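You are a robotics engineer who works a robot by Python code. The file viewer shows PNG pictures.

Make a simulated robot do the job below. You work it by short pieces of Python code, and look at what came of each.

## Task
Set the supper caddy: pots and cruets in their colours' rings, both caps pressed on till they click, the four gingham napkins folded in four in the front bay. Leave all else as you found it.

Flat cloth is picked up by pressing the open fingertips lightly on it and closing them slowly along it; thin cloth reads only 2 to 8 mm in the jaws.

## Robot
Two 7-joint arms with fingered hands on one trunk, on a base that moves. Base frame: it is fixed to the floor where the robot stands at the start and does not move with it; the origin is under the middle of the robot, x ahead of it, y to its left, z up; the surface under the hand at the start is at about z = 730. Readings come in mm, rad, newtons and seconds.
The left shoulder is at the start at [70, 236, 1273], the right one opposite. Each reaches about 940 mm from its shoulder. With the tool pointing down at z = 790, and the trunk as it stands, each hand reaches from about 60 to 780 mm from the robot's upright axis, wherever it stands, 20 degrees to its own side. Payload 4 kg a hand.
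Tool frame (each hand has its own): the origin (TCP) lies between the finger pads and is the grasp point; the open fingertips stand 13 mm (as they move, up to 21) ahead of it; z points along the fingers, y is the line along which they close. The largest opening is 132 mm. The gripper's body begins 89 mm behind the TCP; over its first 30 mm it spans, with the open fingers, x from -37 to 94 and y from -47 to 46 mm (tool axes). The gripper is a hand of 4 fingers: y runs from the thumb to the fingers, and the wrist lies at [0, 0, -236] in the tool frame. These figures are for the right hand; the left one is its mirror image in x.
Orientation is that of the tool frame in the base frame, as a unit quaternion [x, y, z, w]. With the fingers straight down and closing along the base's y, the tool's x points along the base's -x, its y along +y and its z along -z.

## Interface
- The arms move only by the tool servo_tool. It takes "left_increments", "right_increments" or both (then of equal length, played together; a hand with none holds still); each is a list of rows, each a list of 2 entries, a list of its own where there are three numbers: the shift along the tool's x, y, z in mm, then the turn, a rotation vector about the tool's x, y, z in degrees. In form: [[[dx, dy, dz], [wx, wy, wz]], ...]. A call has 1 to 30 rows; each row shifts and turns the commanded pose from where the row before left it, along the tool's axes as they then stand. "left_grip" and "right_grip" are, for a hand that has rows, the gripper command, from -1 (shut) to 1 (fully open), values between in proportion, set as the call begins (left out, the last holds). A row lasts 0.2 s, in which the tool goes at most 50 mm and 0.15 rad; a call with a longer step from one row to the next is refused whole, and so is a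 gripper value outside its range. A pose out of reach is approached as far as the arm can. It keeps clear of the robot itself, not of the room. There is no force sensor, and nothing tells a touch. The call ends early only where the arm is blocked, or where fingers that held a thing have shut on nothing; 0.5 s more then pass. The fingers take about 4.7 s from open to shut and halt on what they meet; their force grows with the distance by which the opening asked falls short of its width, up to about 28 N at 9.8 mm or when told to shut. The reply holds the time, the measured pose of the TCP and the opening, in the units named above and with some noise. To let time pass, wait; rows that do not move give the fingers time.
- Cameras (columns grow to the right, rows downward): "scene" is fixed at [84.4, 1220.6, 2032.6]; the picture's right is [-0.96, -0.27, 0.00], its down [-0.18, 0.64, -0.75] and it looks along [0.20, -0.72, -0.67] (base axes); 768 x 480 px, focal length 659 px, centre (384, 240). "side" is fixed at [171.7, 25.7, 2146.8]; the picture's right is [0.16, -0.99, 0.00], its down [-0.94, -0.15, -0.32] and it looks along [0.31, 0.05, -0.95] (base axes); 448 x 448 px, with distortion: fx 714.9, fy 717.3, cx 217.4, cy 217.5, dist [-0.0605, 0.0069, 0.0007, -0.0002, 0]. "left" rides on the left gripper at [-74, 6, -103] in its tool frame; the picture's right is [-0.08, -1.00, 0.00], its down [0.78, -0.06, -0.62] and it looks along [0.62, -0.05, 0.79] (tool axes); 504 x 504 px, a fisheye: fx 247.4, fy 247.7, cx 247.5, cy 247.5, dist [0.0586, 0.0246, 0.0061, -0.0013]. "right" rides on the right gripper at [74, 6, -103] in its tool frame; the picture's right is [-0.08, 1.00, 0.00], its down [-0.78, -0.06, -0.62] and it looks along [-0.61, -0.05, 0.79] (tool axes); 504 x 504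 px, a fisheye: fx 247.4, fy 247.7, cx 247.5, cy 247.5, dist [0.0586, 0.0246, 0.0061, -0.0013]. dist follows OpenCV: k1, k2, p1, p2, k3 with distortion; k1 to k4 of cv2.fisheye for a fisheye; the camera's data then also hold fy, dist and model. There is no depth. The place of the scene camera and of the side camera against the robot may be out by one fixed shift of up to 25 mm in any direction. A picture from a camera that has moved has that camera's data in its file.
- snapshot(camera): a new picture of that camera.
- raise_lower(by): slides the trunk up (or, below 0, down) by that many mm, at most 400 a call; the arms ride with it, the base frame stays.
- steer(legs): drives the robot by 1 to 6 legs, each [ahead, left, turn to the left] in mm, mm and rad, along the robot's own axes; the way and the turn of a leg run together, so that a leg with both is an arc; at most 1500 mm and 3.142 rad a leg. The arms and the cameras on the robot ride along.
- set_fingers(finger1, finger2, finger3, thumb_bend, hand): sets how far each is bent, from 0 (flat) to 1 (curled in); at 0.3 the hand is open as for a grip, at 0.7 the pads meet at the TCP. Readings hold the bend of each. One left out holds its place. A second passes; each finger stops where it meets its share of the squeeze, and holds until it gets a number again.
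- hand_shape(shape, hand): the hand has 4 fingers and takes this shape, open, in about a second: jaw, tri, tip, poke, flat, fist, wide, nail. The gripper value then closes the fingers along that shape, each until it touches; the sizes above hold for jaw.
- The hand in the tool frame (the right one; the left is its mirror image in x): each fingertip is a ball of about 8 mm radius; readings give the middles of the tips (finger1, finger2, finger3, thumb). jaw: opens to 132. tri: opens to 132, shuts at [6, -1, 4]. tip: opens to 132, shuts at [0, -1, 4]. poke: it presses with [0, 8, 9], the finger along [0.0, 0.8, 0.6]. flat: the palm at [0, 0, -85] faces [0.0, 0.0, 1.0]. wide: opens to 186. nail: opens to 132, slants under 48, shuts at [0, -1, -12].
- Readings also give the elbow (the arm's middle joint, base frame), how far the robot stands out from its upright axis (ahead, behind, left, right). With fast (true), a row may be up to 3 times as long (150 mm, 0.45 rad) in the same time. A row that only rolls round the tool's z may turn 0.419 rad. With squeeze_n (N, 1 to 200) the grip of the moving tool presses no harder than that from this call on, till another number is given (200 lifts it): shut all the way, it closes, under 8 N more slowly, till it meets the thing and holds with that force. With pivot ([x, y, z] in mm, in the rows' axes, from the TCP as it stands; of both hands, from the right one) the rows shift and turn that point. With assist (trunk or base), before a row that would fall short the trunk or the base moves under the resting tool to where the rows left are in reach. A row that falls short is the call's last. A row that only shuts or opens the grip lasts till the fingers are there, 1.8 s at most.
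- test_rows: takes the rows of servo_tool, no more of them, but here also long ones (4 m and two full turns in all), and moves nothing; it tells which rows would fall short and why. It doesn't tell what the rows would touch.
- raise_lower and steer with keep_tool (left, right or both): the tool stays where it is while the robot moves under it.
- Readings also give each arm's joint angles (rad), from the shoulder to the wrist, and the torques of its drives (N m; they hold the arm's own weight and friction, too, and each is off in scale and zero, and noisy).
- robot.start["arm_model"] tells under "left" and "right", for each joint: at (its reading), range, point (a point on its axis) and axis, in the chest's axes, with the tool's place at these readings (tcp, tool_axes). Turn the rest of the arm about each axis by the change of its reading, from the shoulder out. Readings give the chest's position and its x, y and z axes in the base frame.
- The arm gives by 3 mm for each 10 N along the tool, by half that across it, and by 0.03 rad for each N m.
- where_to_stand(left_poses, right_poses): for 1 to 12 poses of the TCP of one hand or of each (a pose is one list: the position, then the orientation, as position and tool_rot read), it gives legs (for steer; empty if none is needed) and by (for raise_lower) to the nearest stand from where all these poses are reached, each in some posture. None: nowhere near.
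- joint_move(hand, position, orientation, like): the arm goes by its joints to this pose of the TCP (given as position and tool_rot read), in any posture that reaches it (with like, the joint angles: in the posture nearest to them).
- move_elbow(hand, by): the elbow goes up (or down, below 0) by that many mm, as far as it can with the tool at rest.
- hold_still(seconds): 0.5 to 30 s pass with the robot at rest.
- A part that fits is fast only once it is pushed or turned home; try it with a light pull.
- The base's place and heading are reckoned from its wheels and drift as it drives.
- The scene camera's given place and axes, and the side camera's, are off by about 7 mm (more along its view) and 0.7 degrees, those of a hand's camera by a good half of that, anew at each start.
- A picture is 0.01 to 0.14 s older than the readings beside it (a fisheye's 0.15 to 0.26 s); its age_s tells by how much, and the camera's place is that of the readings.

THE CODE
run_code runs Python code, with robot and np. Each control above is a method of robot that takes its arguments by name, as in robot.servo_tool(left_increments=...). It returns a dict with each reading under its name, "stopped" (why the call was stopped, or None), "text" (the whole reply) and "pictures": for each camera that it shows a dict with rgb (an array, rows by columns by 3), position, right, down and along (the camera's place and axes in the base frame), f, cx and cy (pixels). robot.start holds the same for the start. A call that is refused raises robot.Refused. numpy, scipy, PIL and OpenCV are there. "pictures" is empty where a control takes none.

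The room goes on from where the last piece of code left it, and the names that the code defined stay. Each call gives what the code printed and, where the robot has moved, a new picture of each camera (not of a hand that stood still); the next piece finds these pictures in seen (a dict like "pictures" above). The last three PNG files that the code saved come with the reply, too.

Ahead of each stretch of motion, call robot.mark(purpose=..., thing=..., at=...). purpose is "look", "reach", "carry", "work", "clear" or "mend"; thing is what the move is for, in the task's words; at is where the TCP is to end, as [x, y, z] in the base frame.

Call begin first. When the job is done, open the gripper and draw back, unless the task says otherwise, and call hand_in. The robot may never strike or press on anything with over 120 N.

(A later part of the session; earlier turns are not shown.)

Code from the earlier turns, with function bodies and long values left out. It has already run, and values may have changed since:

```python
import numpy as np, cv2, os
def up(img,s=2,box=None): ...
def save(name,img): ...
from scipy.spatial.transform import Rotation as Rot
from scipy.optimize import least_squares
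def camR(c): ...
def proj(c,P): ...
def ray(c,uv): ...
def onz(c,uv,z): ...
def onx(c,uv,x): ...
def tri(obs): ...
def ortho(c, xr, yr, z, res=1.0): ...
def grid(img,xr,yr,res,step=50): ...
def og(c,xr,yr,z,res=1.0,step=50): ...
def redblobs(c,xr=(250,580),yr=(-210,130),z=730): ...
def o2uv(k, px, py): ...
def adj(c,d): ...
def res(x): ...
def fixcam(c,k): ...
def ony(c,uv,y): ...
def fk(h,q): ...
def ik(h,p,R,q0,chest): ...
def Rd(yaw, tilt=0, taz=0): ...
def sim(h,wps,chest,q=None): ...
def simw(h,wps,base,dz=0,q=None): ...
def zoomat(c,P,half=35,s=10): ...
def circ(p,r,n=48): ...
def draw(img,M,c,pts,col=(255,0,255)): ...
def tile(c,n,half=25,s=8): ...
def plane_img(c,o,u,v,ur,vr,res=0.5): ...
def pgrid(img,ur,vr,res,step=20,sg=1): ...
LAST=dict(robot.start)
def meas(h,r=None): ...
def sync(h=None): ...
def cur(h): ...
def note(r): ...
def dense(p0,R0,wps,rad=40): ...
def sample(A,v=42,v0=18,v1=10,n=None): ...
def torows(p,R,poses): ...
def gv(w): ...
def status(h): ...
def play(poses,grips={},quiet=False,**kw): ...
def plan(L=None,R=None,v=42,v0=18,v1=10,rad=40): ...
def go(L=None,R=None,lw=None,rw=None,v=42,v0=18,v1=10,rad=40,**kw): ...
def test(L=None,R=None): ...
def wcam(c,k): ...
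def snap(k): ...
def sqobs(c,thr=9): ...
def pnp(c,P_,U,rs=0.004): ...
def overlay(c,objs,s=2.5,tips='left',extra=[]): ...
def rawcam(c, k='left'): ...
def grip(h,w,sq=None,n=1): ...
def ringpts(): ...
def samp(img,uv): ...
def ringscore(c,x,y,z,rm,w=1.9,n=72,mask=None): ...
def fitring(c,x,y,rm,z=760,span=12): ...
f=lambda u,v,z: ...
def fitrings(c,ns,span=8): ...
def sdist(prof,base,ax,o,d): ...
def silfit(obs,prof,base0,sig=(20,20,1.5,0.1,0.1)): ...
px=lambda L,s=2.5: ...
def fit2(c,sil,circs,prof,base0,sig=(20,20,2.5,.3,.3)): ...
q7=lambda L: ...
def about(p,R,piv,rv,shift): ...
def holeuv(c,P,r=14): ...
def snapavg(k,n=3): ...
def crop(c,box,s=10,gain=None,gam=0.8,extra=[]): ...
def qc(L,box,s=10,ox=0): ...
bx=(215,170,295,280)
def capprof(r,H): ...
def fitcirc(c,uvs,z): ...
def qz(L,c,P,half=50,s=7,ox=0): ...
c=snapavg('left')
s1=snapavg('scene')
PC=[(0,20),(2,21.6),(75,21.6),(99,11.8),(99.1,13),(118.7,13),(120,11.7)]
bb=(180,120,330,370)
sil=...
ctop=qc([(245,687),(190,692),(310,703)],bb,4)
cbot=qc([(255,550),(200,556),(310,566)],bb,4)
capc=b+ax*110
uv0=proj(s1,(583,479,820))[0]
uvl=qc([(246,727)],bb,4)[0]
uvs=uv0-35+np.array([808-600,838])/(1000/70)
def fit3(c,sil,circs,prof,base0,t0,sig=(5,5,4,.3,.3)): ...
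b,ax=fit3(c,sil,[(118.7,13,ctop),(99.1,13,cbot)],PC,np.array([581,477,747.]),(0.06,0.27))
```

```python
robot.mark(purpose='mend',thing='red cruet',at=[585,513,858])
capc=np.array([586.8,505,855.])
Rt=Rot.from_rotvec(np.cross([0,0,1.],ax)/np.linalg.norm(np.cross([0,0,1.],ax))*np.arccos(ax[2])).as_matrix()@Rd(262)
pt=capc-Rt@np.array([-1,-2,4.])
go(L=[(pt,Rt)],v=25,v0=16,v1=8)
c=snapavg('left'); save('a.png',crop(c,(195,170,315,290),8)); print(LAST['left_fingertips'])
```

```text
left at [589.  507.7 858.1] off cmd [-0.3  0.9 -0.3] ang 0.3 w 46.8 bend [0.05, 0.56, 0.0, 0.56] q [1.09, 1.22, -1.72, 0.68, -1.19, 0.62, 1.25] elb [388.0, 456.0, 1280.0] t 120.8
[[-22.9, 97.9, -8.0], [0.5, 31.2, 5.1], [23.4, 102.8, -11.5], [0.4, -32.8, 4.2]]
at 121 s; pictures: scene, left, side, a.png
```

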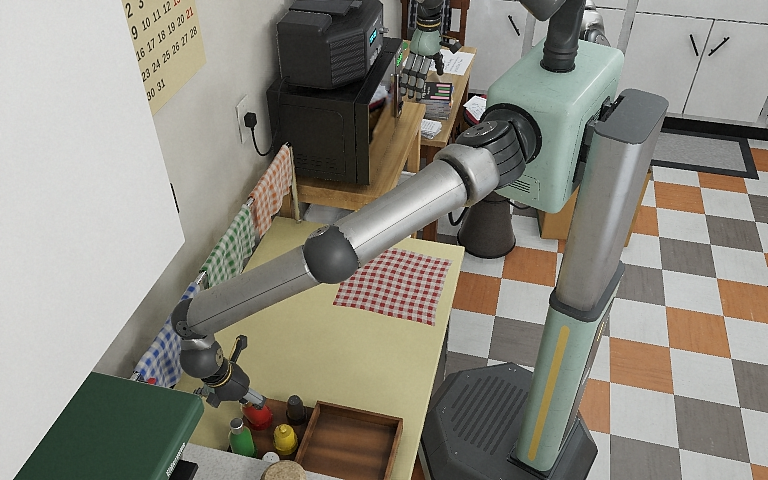

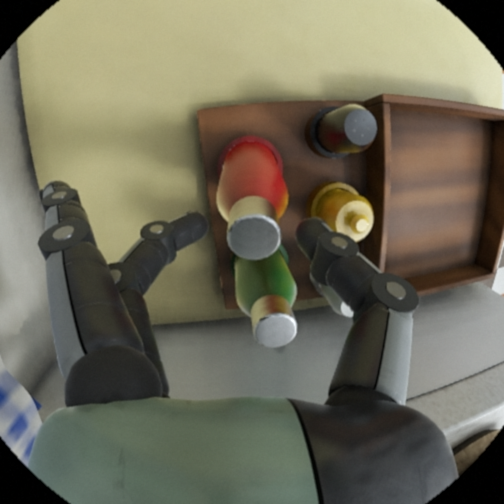

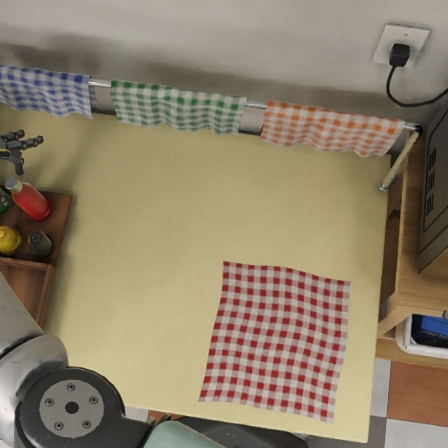

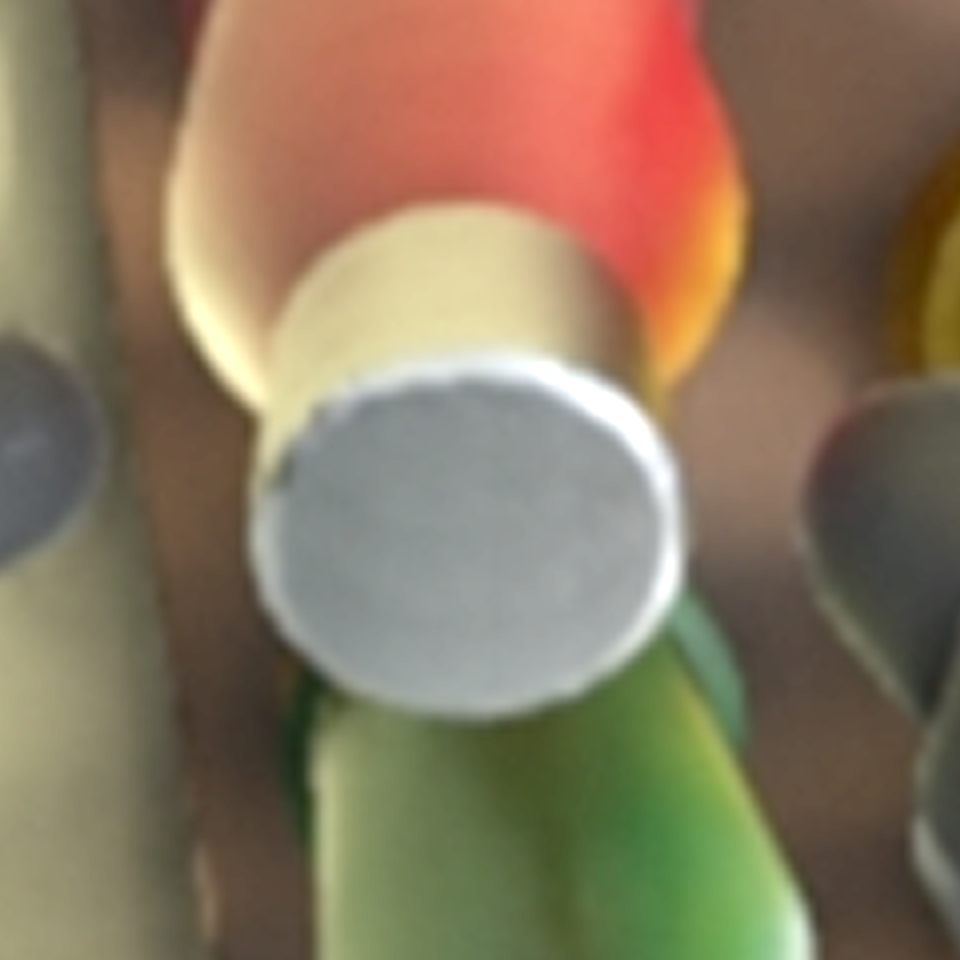

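```python
b2=(195,170,315,290)
cb,cax=fit3(c,qc([(465,201),(330,255),(590,255),(262,400),(665,410),(687,530),(250,530),(470,721),(310,668),(620,660)],b2,8),[(19.7,13,qc([(470,348),(340,388),(610,388)],b2,8))],capprof(13,21),np.array([585,500,848.]),(0.09,0.3),(20,20,20,.3,.3))
pm,Rm_=meas('left'); print('cap middle in tool',Rm_.T@(cb+cax*10.5-pm),'axis in tool',(Rm_.T@cax).round(2).tolist())
```

```text
base [585.4 503.2 848.3] tilt [ 5.6 16.6] cost 1.8 res [ 0.2 -0.2 -0.3  0.1 -0.  -0.  -0.2  0.2  0.1 -0.3  0.2  0.   0.2]
cap middle in tool [-1.8 -2.3  0.5] axis in tool [-0.01, 0.0, -1.0]
at 121 s; pictures: none, as the robot has not moved
```

```python
p,R=cur('left')
go(L=[(p+R@np.array([-1,0,-3.5]),R)],v=6,v0=6,v1=4)
grip('left',0,22); print(LAST['left_fingertips'])
c=snapavg('left'); a=crop(c,(185,130,325,290),5)
Ru=Rd(262); pu=np.array([580.8,478.7,853.5])-Ru@np.array([-0.8,-2.3,4.])
p,R=cur('left')
go(L=[((p+pu)/2+(0,0,1),Rot.from_rotvec(Rot.from_matrix(Ru@R.T).as_rotvec()/2).as_matrix()@R),(pu,Ru)],v=14,v0=10,v1=6,rad=15)
print(LAST['left_fingertips'])
c=snapavg('left'); s1=snapavg('scene')
save('a.png',np.hstack([a,crop(c,(185,130,325,290),5)])); save('b.png',zoomat(s1,(583,479,820),35,12)[0])
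```

```text
left at [589.2 508.  861.5] off cmd [-0.2  1.1 -0.5] ang 0.3 w 46.8 bend [0.04, 0.56, 0.0, 0.56] q [1.1, 1.23, -1.71, 0.7, -1.2, 0.61, 1.25] elb [386.0, 458.0, 1283.0] t 121.5
left grip -> 22.4 [0.13, 0.64, 0.1, 0.64] None t 123.4
[[-22.7, 90.8, -3.3], [-0.4, 18.0, 4.2], [22.5, 94.1, -4.8], [-0.1, -18.5, 3.3]]
left at [582.9 479.3 858.6] off cmd [-0.3  0.1  1.1] ang 0.2 w 22.4 bend [0.19, 0.64, 0.26, 0.64] q [1.04, 1.44, -1.57, 1.35, -1.03, 0.05, 1.66] elb [333.0, 501.0, 1315.0] t 125.2
[[-22.9, 85.1, 0.8], [-0.4, 18.0, 4.2], [23.4, 77.3, 4.2], [-0.1, -18.5, 3.3]]
at 125 s; pictures: scene, left, side, a.png, b.png
```

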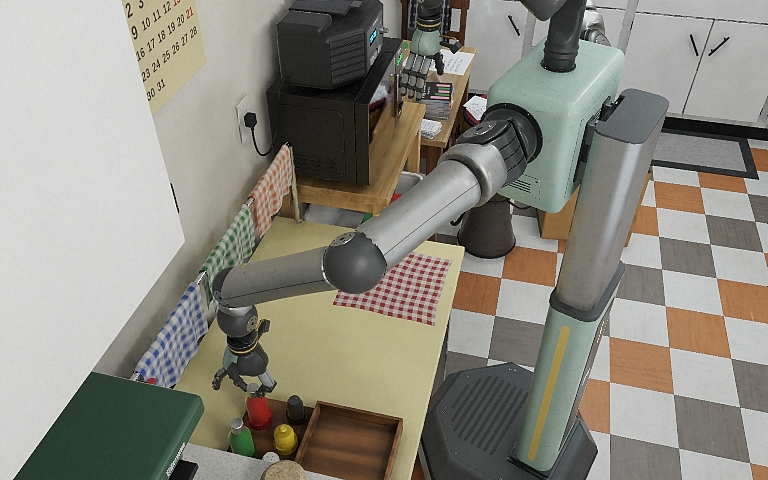

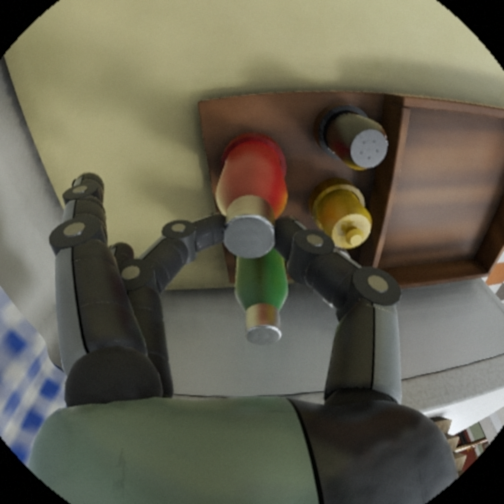

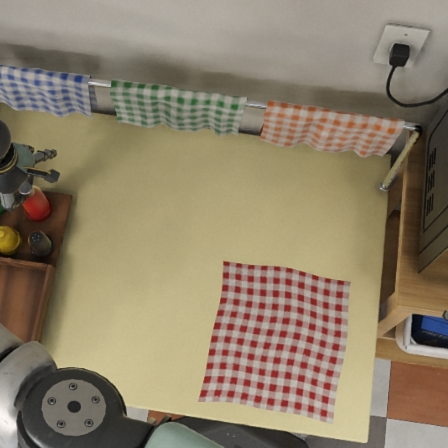

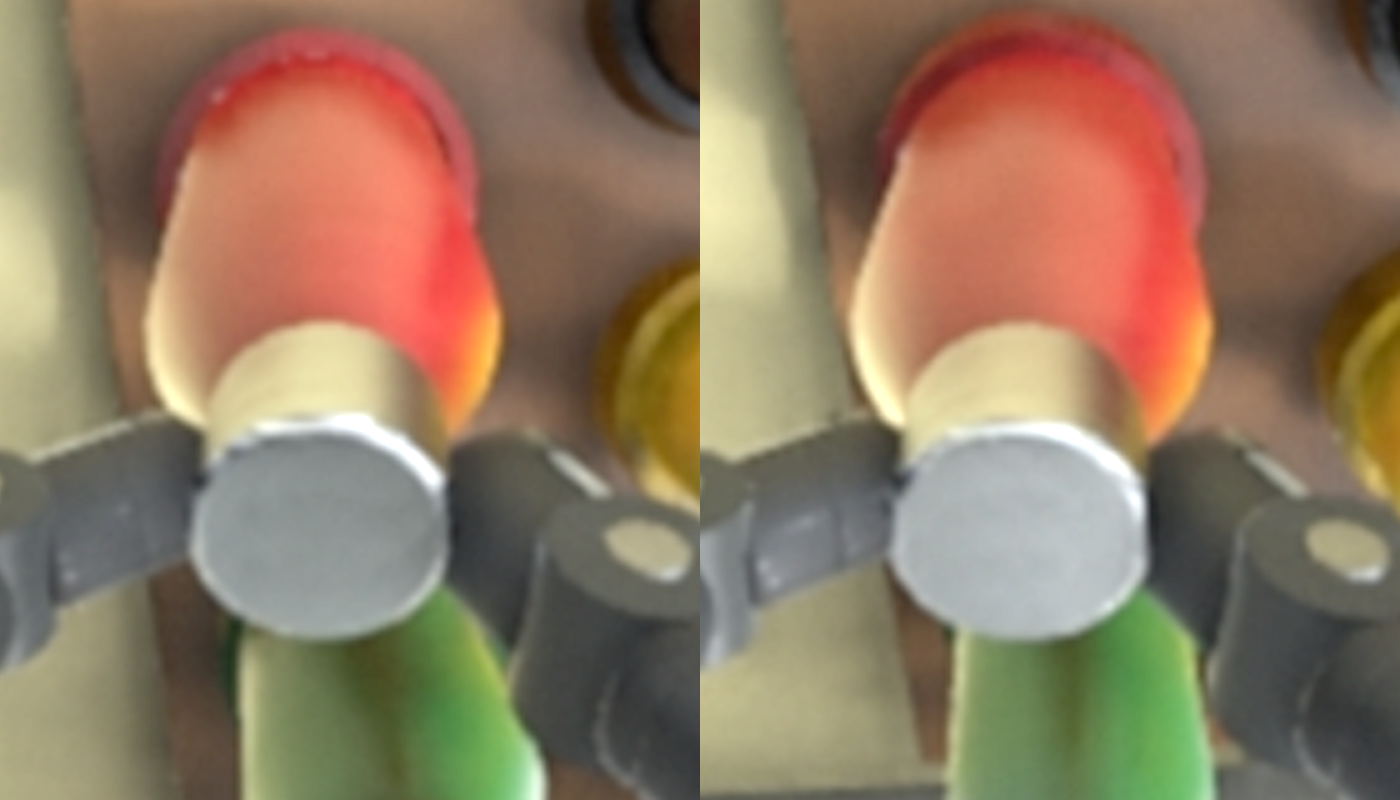

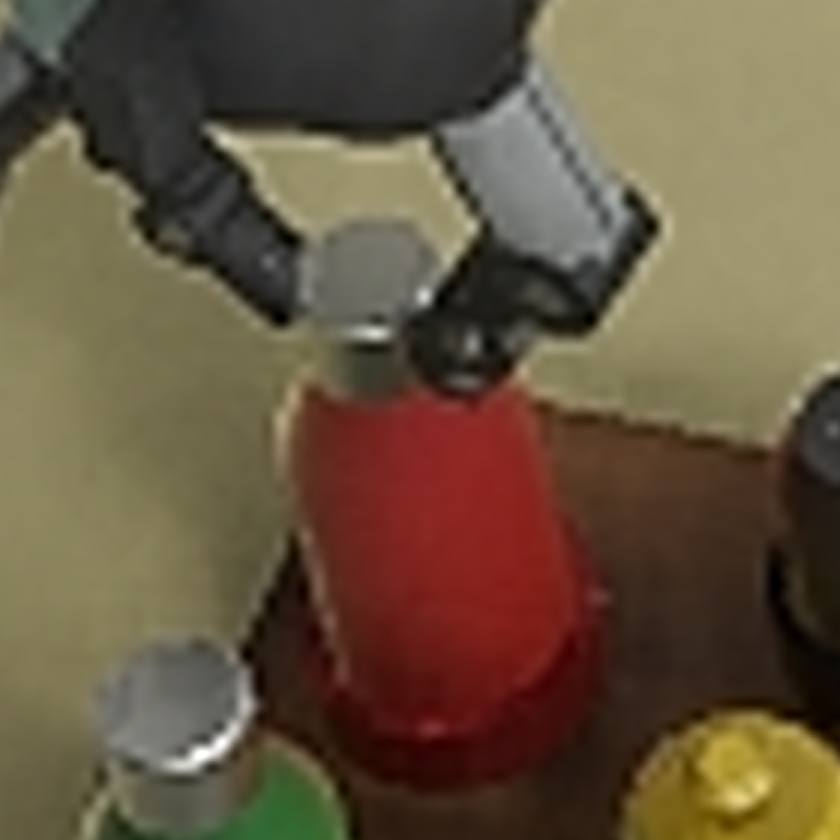

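```python
robot.mark(purpose='work',thing='cap on the red cruet',at=[580,486,864])
PB=c
p,R=cur('left')
go(L=[(p+(0,0,9),R)],v=5,v0=5,v1=4)
c=snapavg('left'); s2=snapavg('scene')
save('a.png',np.hstack([crop(PB,(205,120,305,280),6),crop(c,(205,120,305,280),6)]))
save('b.png',np.hstack([zoomat(s1,(583,479,820),35,10)[0],zoomat(s2,(583,479,820),35,10)[0]]))
```

```text
left at [583.2 479.5 866.2] off cmd [ 0.   0.3 -0.3] ang 0.2 w 22.4 bend [0.19, 0.64, 0.26, 0.64] q [1.05, 1.46, -1.56, 1.36, -1.05, 0.04, 1.66] elb [330.0, 503.0, 1318.0] t 126.8
at 127 s; pictures: scene, left, side, a.png, b.png
```

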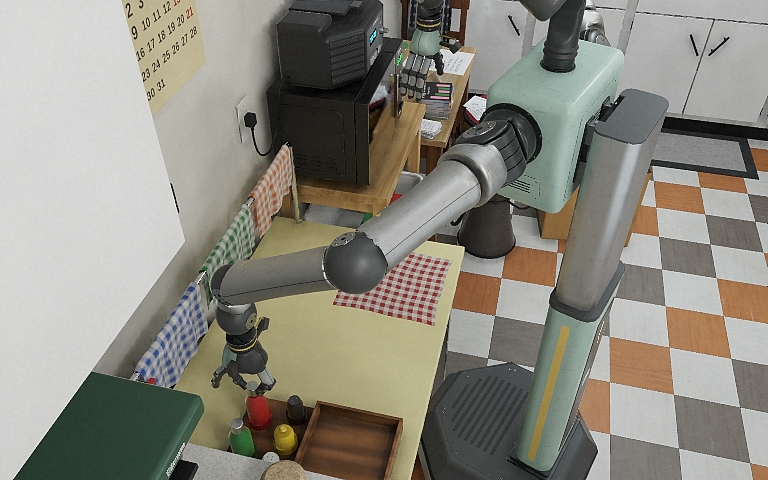

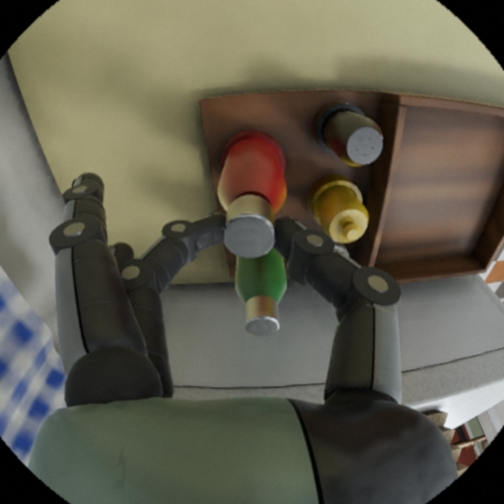

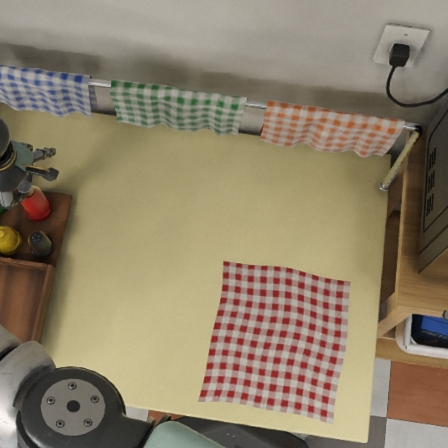

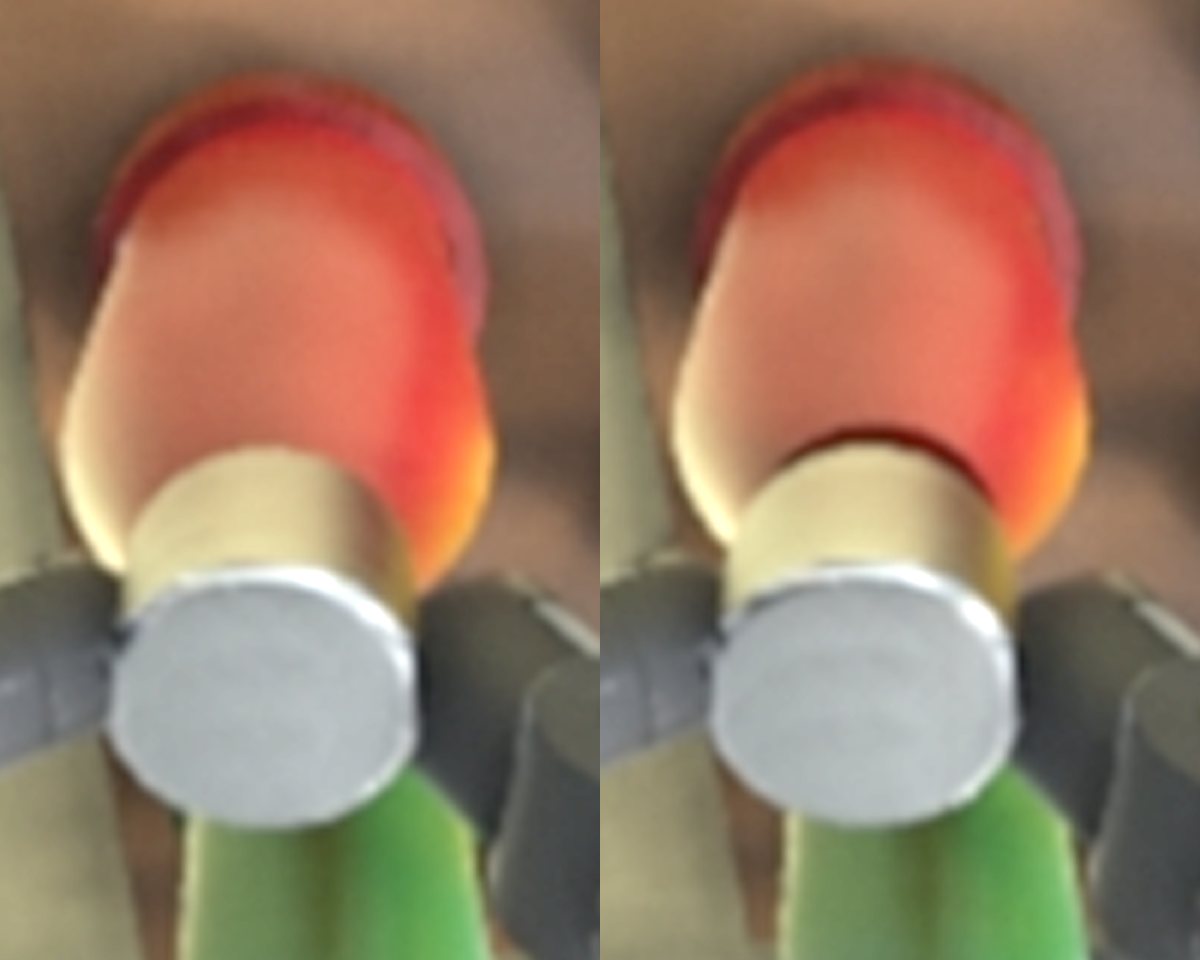

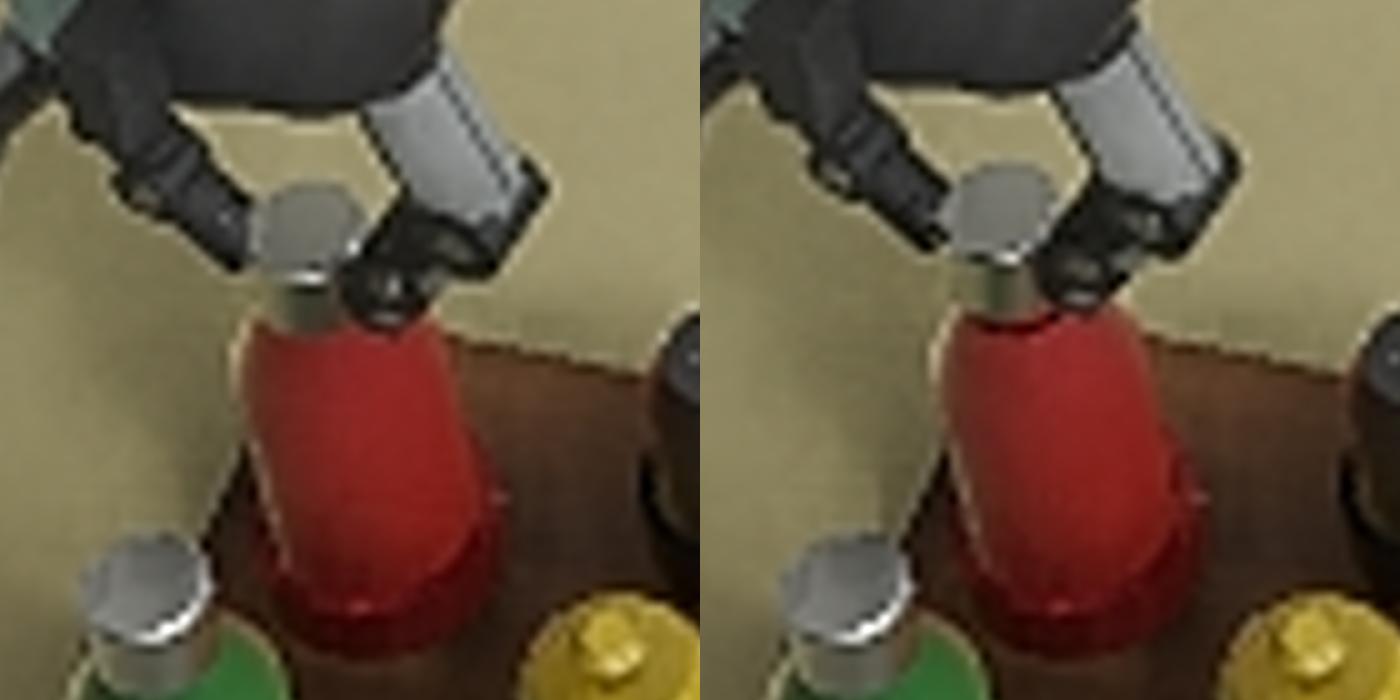

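```python
robot.mark(purpose='work',thing='cap on the red cruet',at=[580,486,876])
p,R=cur('left')
go(L=[(p+(0,0,11),R)],v=7,v0=6,v1=4)
c=snapavg('left'); save('a.png',crop(c,bx))
```

```text
left at [583.2 480.1 877.4] off cmd [ 0.   0.9 -0.1] ang 0.2 w 22.4 bend [0.19, 0.64, 0.26, 0.64] q [1.06, 1.48, -1.55, 1.38, -1.08, 0.04, 1.66] elb [326.0, 505.0, 1322.0] t 127.6
at 128 s; pictures: scene, left, side, a.png
```

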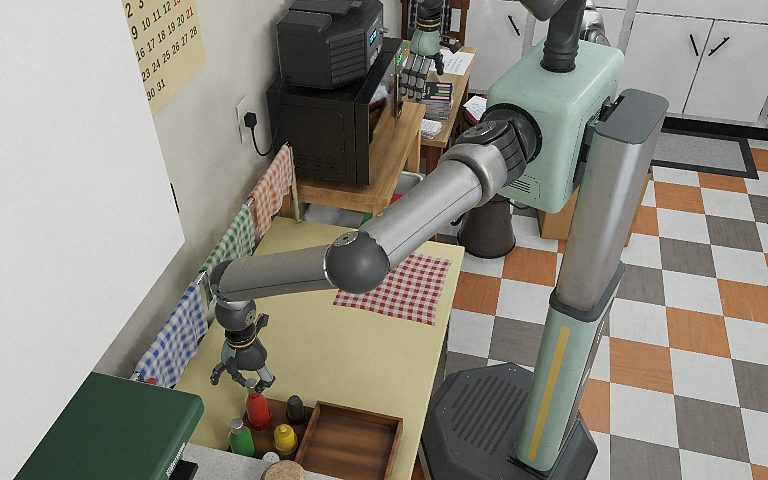

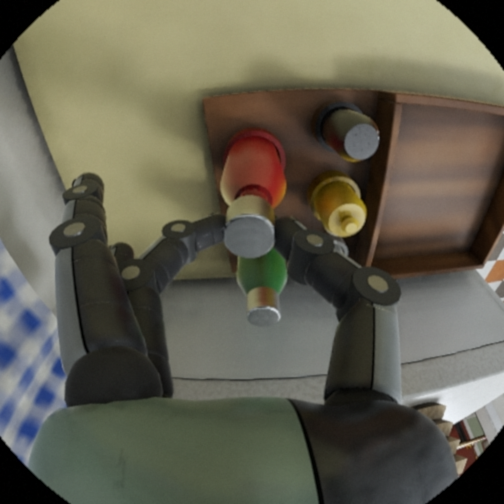

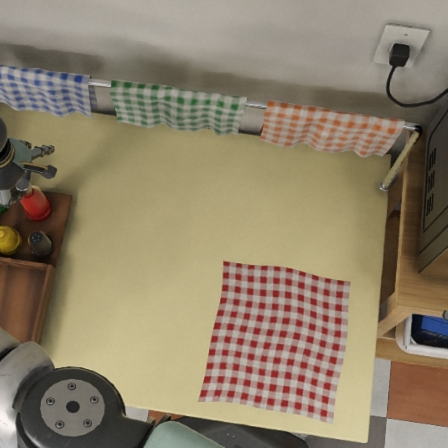

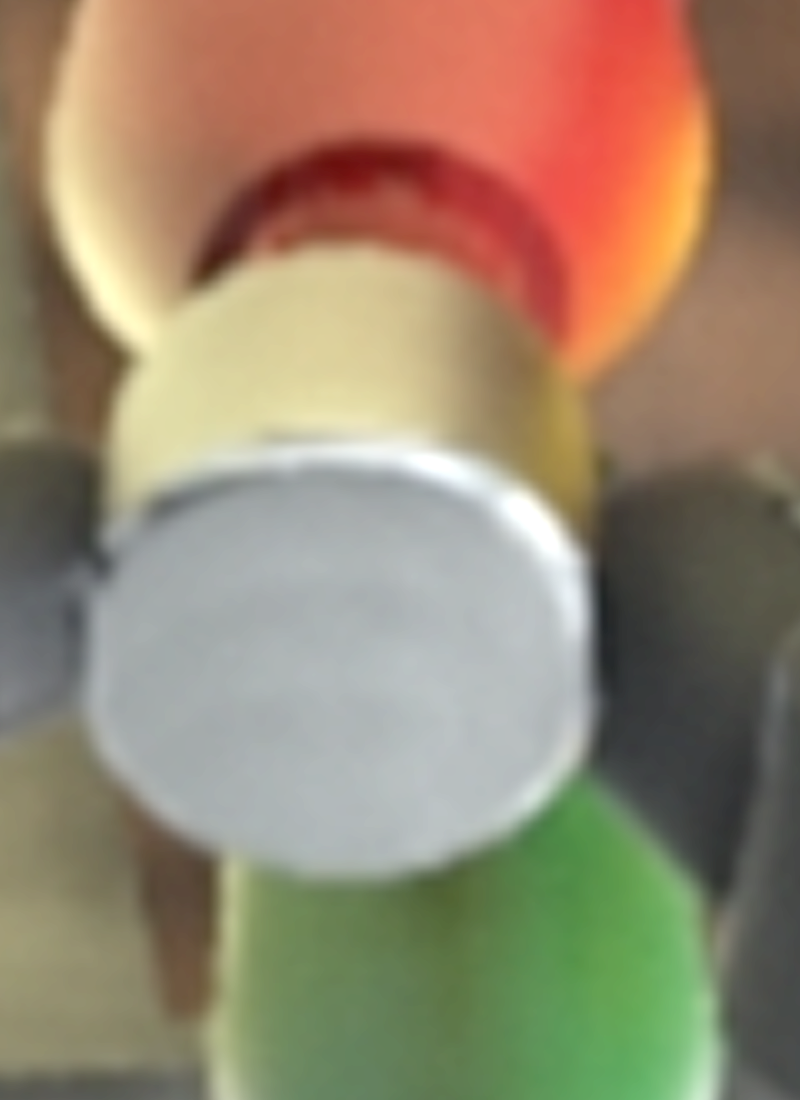

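```python
cb,cax=fit3(c,qc([(350,240),(190,295),(510,305),(110,420),(592,430),(598,680),(84,680),(345,882),(160,820),(520,825)],bx),[(19.7,13,qc([(350,437),(200,470),(500,475)],bx))],capprof(13,21),np.array([582,479,863.]),(0,0),(20,20,3,.3,.3))
nk=fitcirc(c,qc([(375,140),(192,280),(572,310),(250,188),(510,192)],bx),842); print(nk)
d=np.clip(nk[:2]-cb[:2],-2.5,2.5); print(d)
p,R=cur('left')
p1=p+(d[0],d[1],-4)
go(L=[(p1,R),(np.array([p1[0],p1[1],853.]),R)],v=5,v0=4,v1=3,rad=1)
c=snapavg('left'); save('a.png',crop(c,(205,120,305,280),6)); print(LAST['left_fingertips'])
```

```text
base [582.2 478.7 864.3] tilt [1.7 0.1] cost 3.3 res [ 0.2  0.  -0.1  0.2  0.2 -0.6 -0.5  0.2  0.  -0.  -0.1 -0.1  0. ]
[580.4 481.6  12. ]
[-1.8  2.5]
left at [582.3 481.2 857.7] off cmd [ 0.9 -0.5  4.7] ang 0.3 w 22.8 bend [0.19, 0.65, 0.26, 0.64] q [1.02, 1.44, -1.56, 1.34, -1.02, 0.06, 1.66] elb [332.0, 501.0, 1314.0] t 129.3
[[-22.9, 85.1, 0.8], [-0.4, 18.0, 4.2], [23.4, 77.3, 4.2], [-0.1, -18.5, 3.3]]
at 129 s; pictures: scene, left, side, a.png
```

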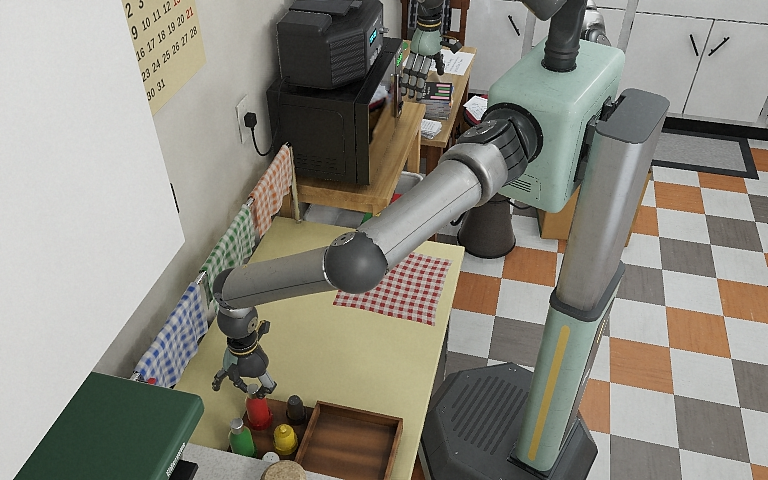

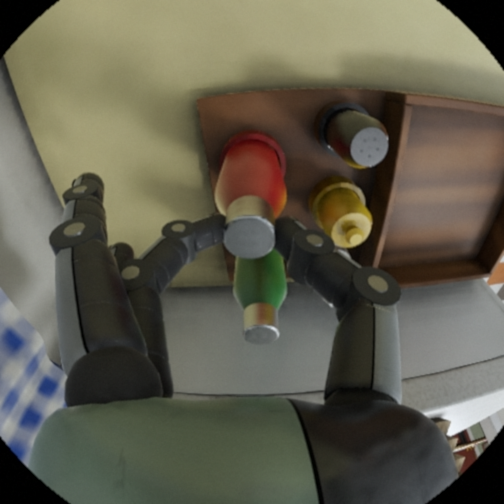

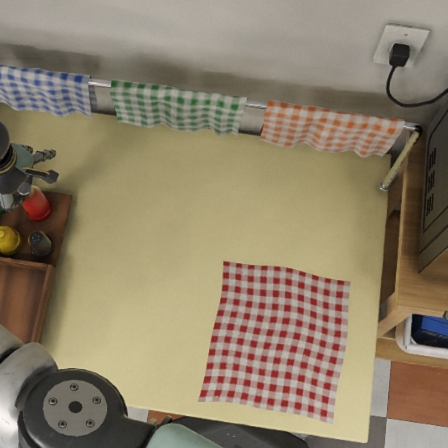

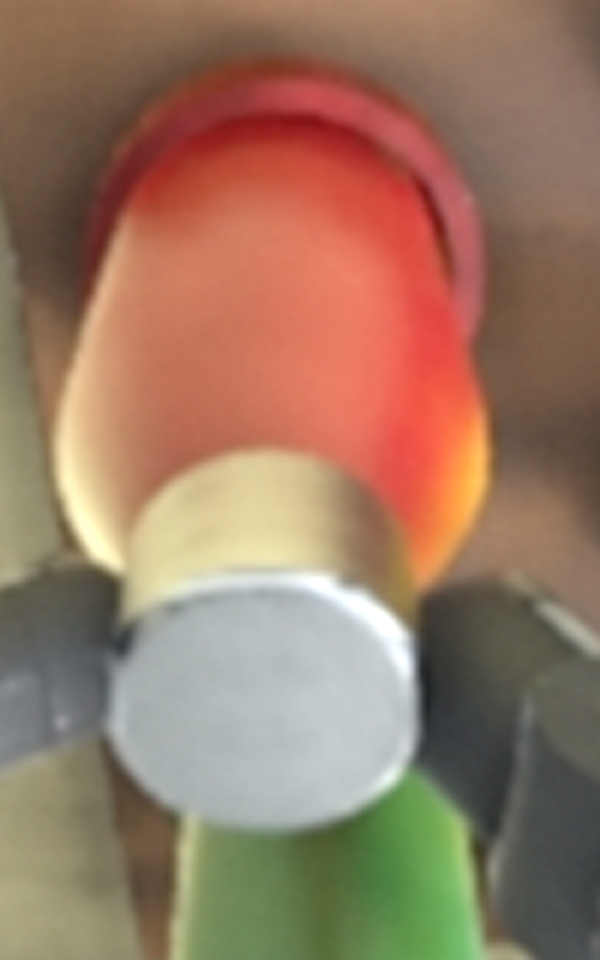

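```python
p,R=cur('left')
play({'left':[(np.array([p[0],p[1],857.]),R)]},quiet=True)
grip('left',36)
pa=np.array([p[0]+0.3,p[1]-1.8,883.])
go(L=[(pa,R)],v=14,v0=10,v1=8)
T0=snapavg('left')
grip('left',0,200); print(LAST['left_fingertips'])
c=snapavg('left'); s1=snapavg('scene')
save('a.png',np.hstack([crop(T0,bx,8),crop(c,bx,8)])); save('b.png',zoomat(s1,(583,479,860),25,14)[0])
```

```text
left grip -> 35.6 [0.02, 0.59, 0.04, 0.59] None t 131.4
left at [582.2 481.1 882.4] off cmd [ 0.5  1.2 -0.6] ang 0.2 w 35.6 bend [0.02, 0.59, 0.0, 0.59] q [1.05, 1.48, -1.52, 1.39, -1.1, 0.04, 1.66] elb [324.0, 507.0, 1324.0] t 132.5
left grip -> 0.0 [0.02, 0.71, 0.01, 0.7] None t 134.4
[[-23.4, 100.4, -10.1], [0.2, 4.1, 5.8], [23.1, 101.1, -12.0], [0.1, -8.9, 3.4]]
at 134 s; pictures: scene, left, side, a.png, b.png
```

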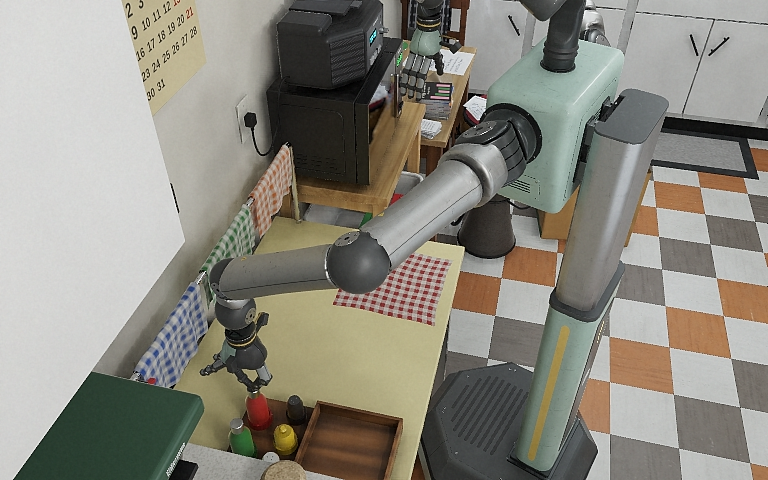

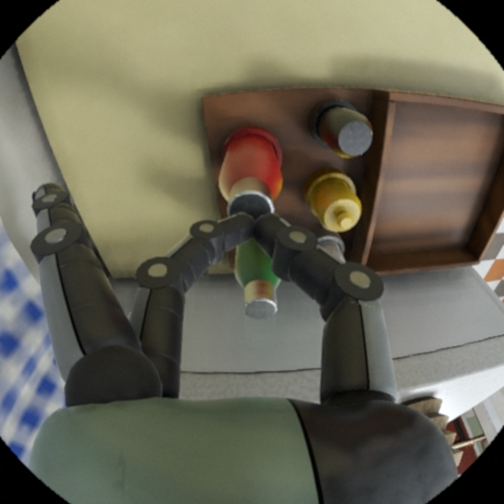

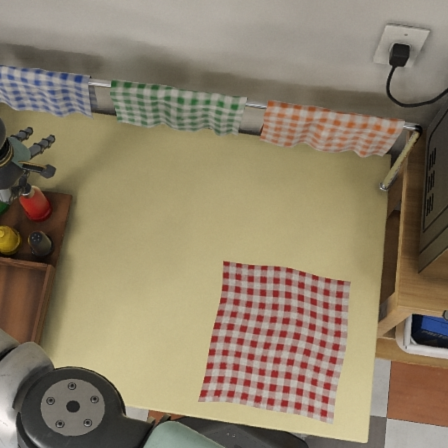

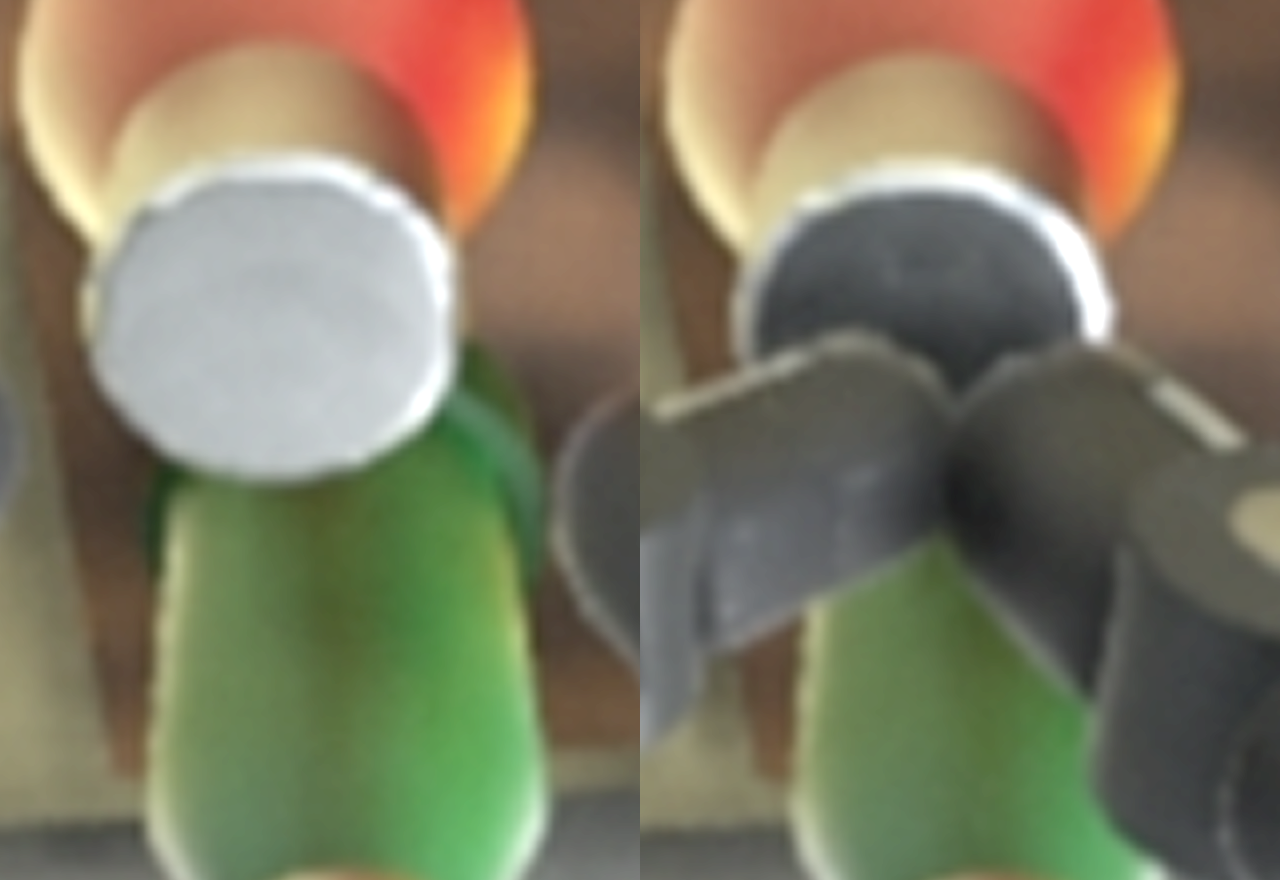

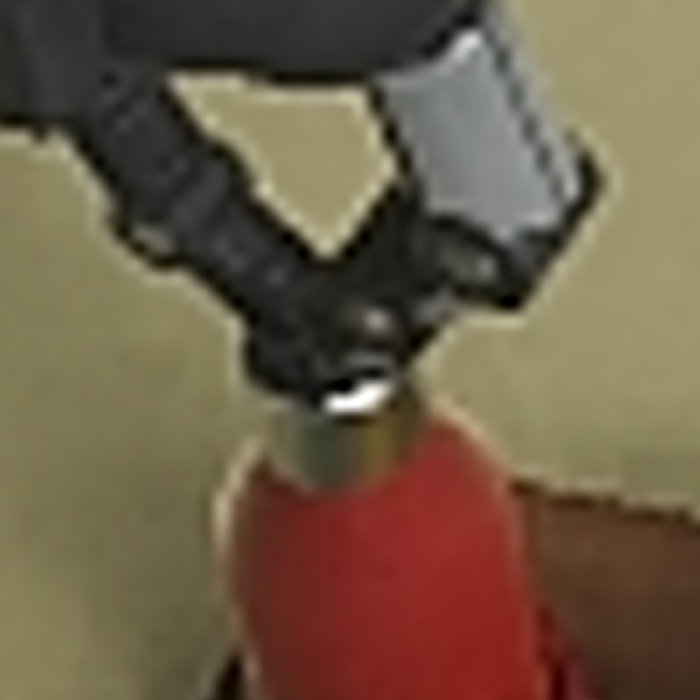

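```python
t=onz(T0,qc([(272,317)],bx,8)[0],865); pm,Rm_=meas('left'); off=Rm_.T@(t-pm); print(t,off)
p,R=cur('left'); q=p+R@np.array([np.clip(off[0]-0.5,-2,2),1.5,0])
play({'left':[(np.array([q[0],q[1],z]),R) for z in (880,877,874,871,868)]}); print(LAST['left_fingertips'])
play({'left':[(np.array([q[0],q[1],z]),R) for z in (865,862)]}); print(LAST['left_fingertips'],LAST['left_joint torques'])
c=snapavg('left'); s2=snapavg('scene')
save('a.png',crop(c,bx,8)); save('b.png',np.hstack([zoomat(s1,(583,479,860),25,14)[0],zoomat(s2,(583,479,860),25,14)[0]]))
```

```text
[581.4 477.9 865. ] [-3.1 -0.3 17.1]
left at [585.3 477.9 876.7] off cmd [2.4 0.2 8.7] ang 0.3 w 0.0 bend [0.16, 0.72, 0.18, 0.7] q [1.04, 1.46, -1.53, 1.36, -1.08, 0.04, 1.66] elb [329.0, 504.0, 1320.0] t 135.9
[[-22.9, 86.5, -0.2], [0.1, 2.7, 4.7], [22.8, 86.4, 0.4], [-0.3, -6.9, 0.9]]
left at [585.8 477.6 875.6] off cmd [ 2.9 -0.1 13.6] ang 0.7 w 0.0 bend [0.17, 0.72, 0.26, 0.7] q [1.04, 1.46, -1.53, 1.36, -1.07, 0.04, 1.66] elb [330.0, 503.0, 1319.0] t 136.7
[[-22.5, 87.0, 0.2], [0.1, 2.7, 4.7], [23.0, 77.9, 3.8], [-0.3, -6.9, 0.9]] [0.67, 2.42, -0.41, -0.06, 0.11, 0.44, 0.02]
at 137 s; pictures: scene, left, side, a.png, b.png
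```

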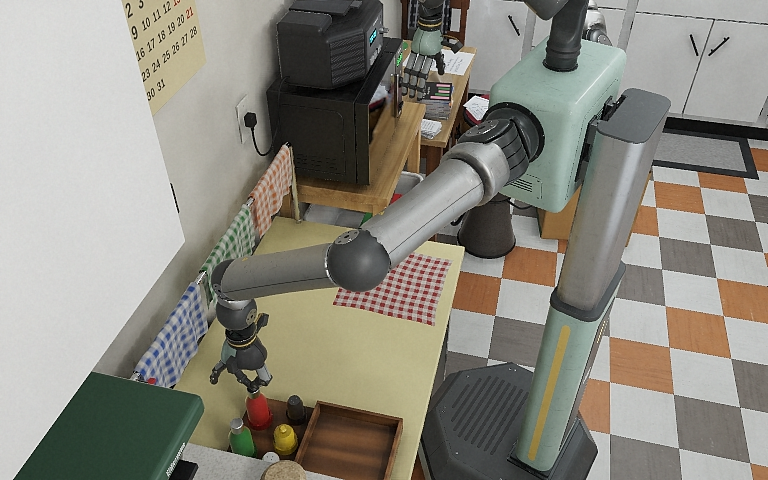

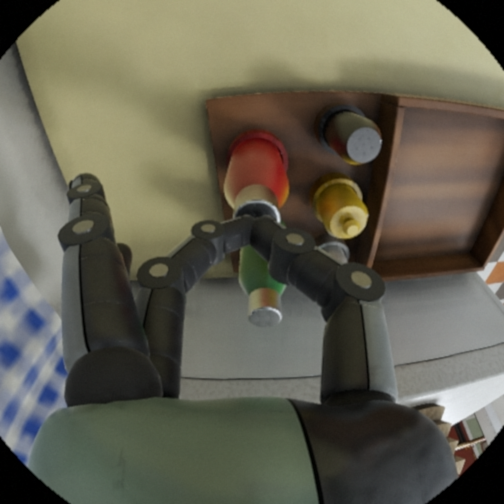

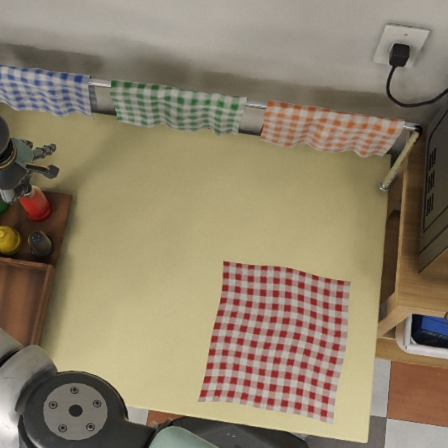

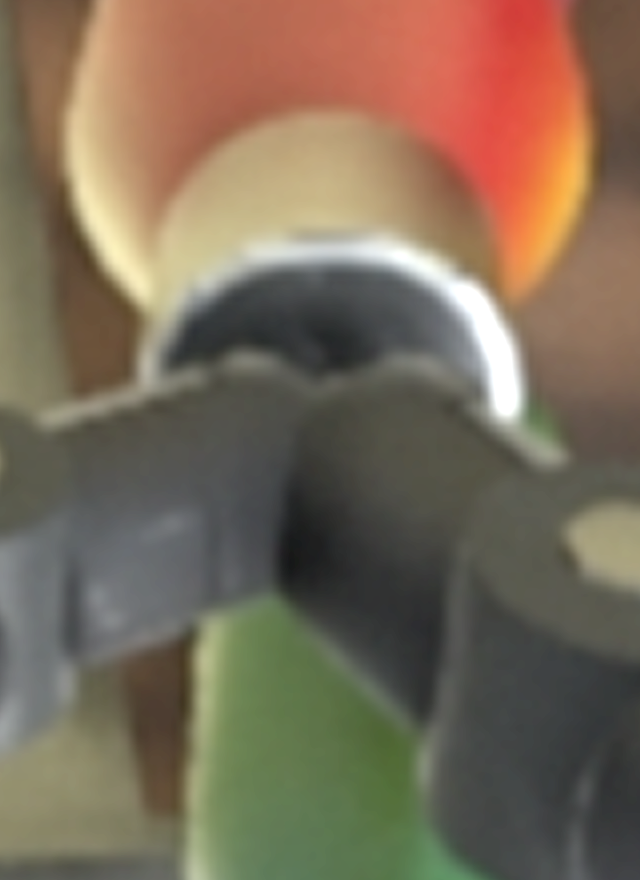

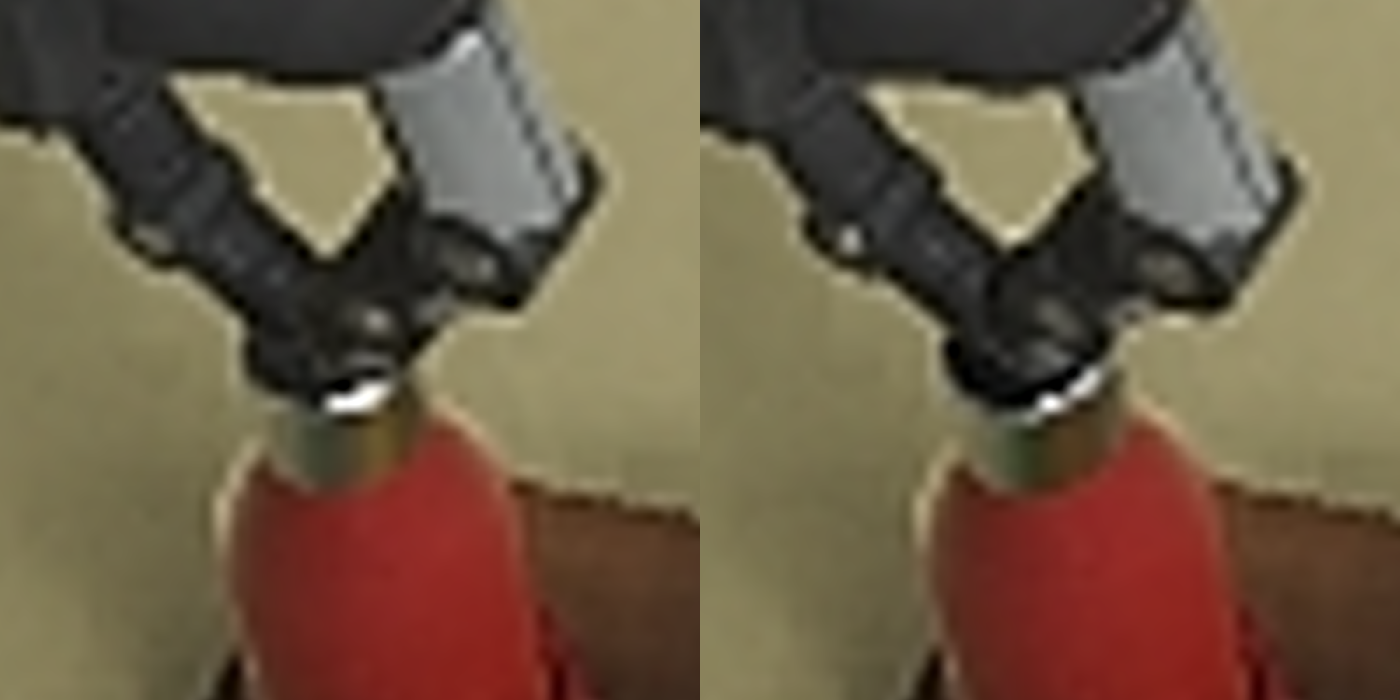

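```python
p,R=cur('left')
play({'left':[(np.array([p[0],p[1],z]),R) for z in (870,877,882)]},quiet=True)
grip('left',38)
go(L=[(np.array([582.3,477.8,857.]),R)],v=14,v0=10,v1=6)
grip('left',0,20); print(LAST['left_fingertips'])
PB=snapavg('left'); s1=snapavg('scene')
p,R=cur('left')
go(L=[(p+(0,0,8),R)],v=5,v0=5,v1=4)
c=snapavg('left'); s2=snapavg('scene')
save('a.png',np.hstack([crop(PB,(205,120,305,280),6),crop(c,(205,120,305,280),6)]))
save('b.png',np.hstack([zoomat(s1,(583,479,820),35,10)[0],zoomat(s2,(583,479,820),35,10)[0]]))
```

```text
left grip -> 39.2 [0.04, 0.58, 0.06, 0.58] None t 139.1
left at [582.7 478.2 856. ] off cmd [ 0.4  0.4 -1. ] ang 0.2 w 38.0 bend [0.05, 0.58, 0.05, 0.58] q [1.0, 1.44, -1.53, 1.35, -1.03, 0.04, 1.66] elb [333.0, 501.0, 1313.0] t 140.2
left grip -> 22.4 [0.13, 0.65, 0.13, 0.63] None t 141.9
[[-22.5, 90.8, -3.0], [-0.4, 16.9, 4.5], [23.0, 90.7, -3.2], [-0.2, -19.6, 1.7]]
left at [582.7 478.8 864. ] off cmd [ 0.4  1.  -1. ] ang 0.2 w 22.0 bend [0.21, 0.65, 0.23, 0.63] q [1.01, 1.46, -1.52, 1.36, -1.05, 0.04, 1.66] elb [330.0, 503.0, 1316.0] t 142.8
at 143 s; pictures: scene, left, side, a.png, b.png
```

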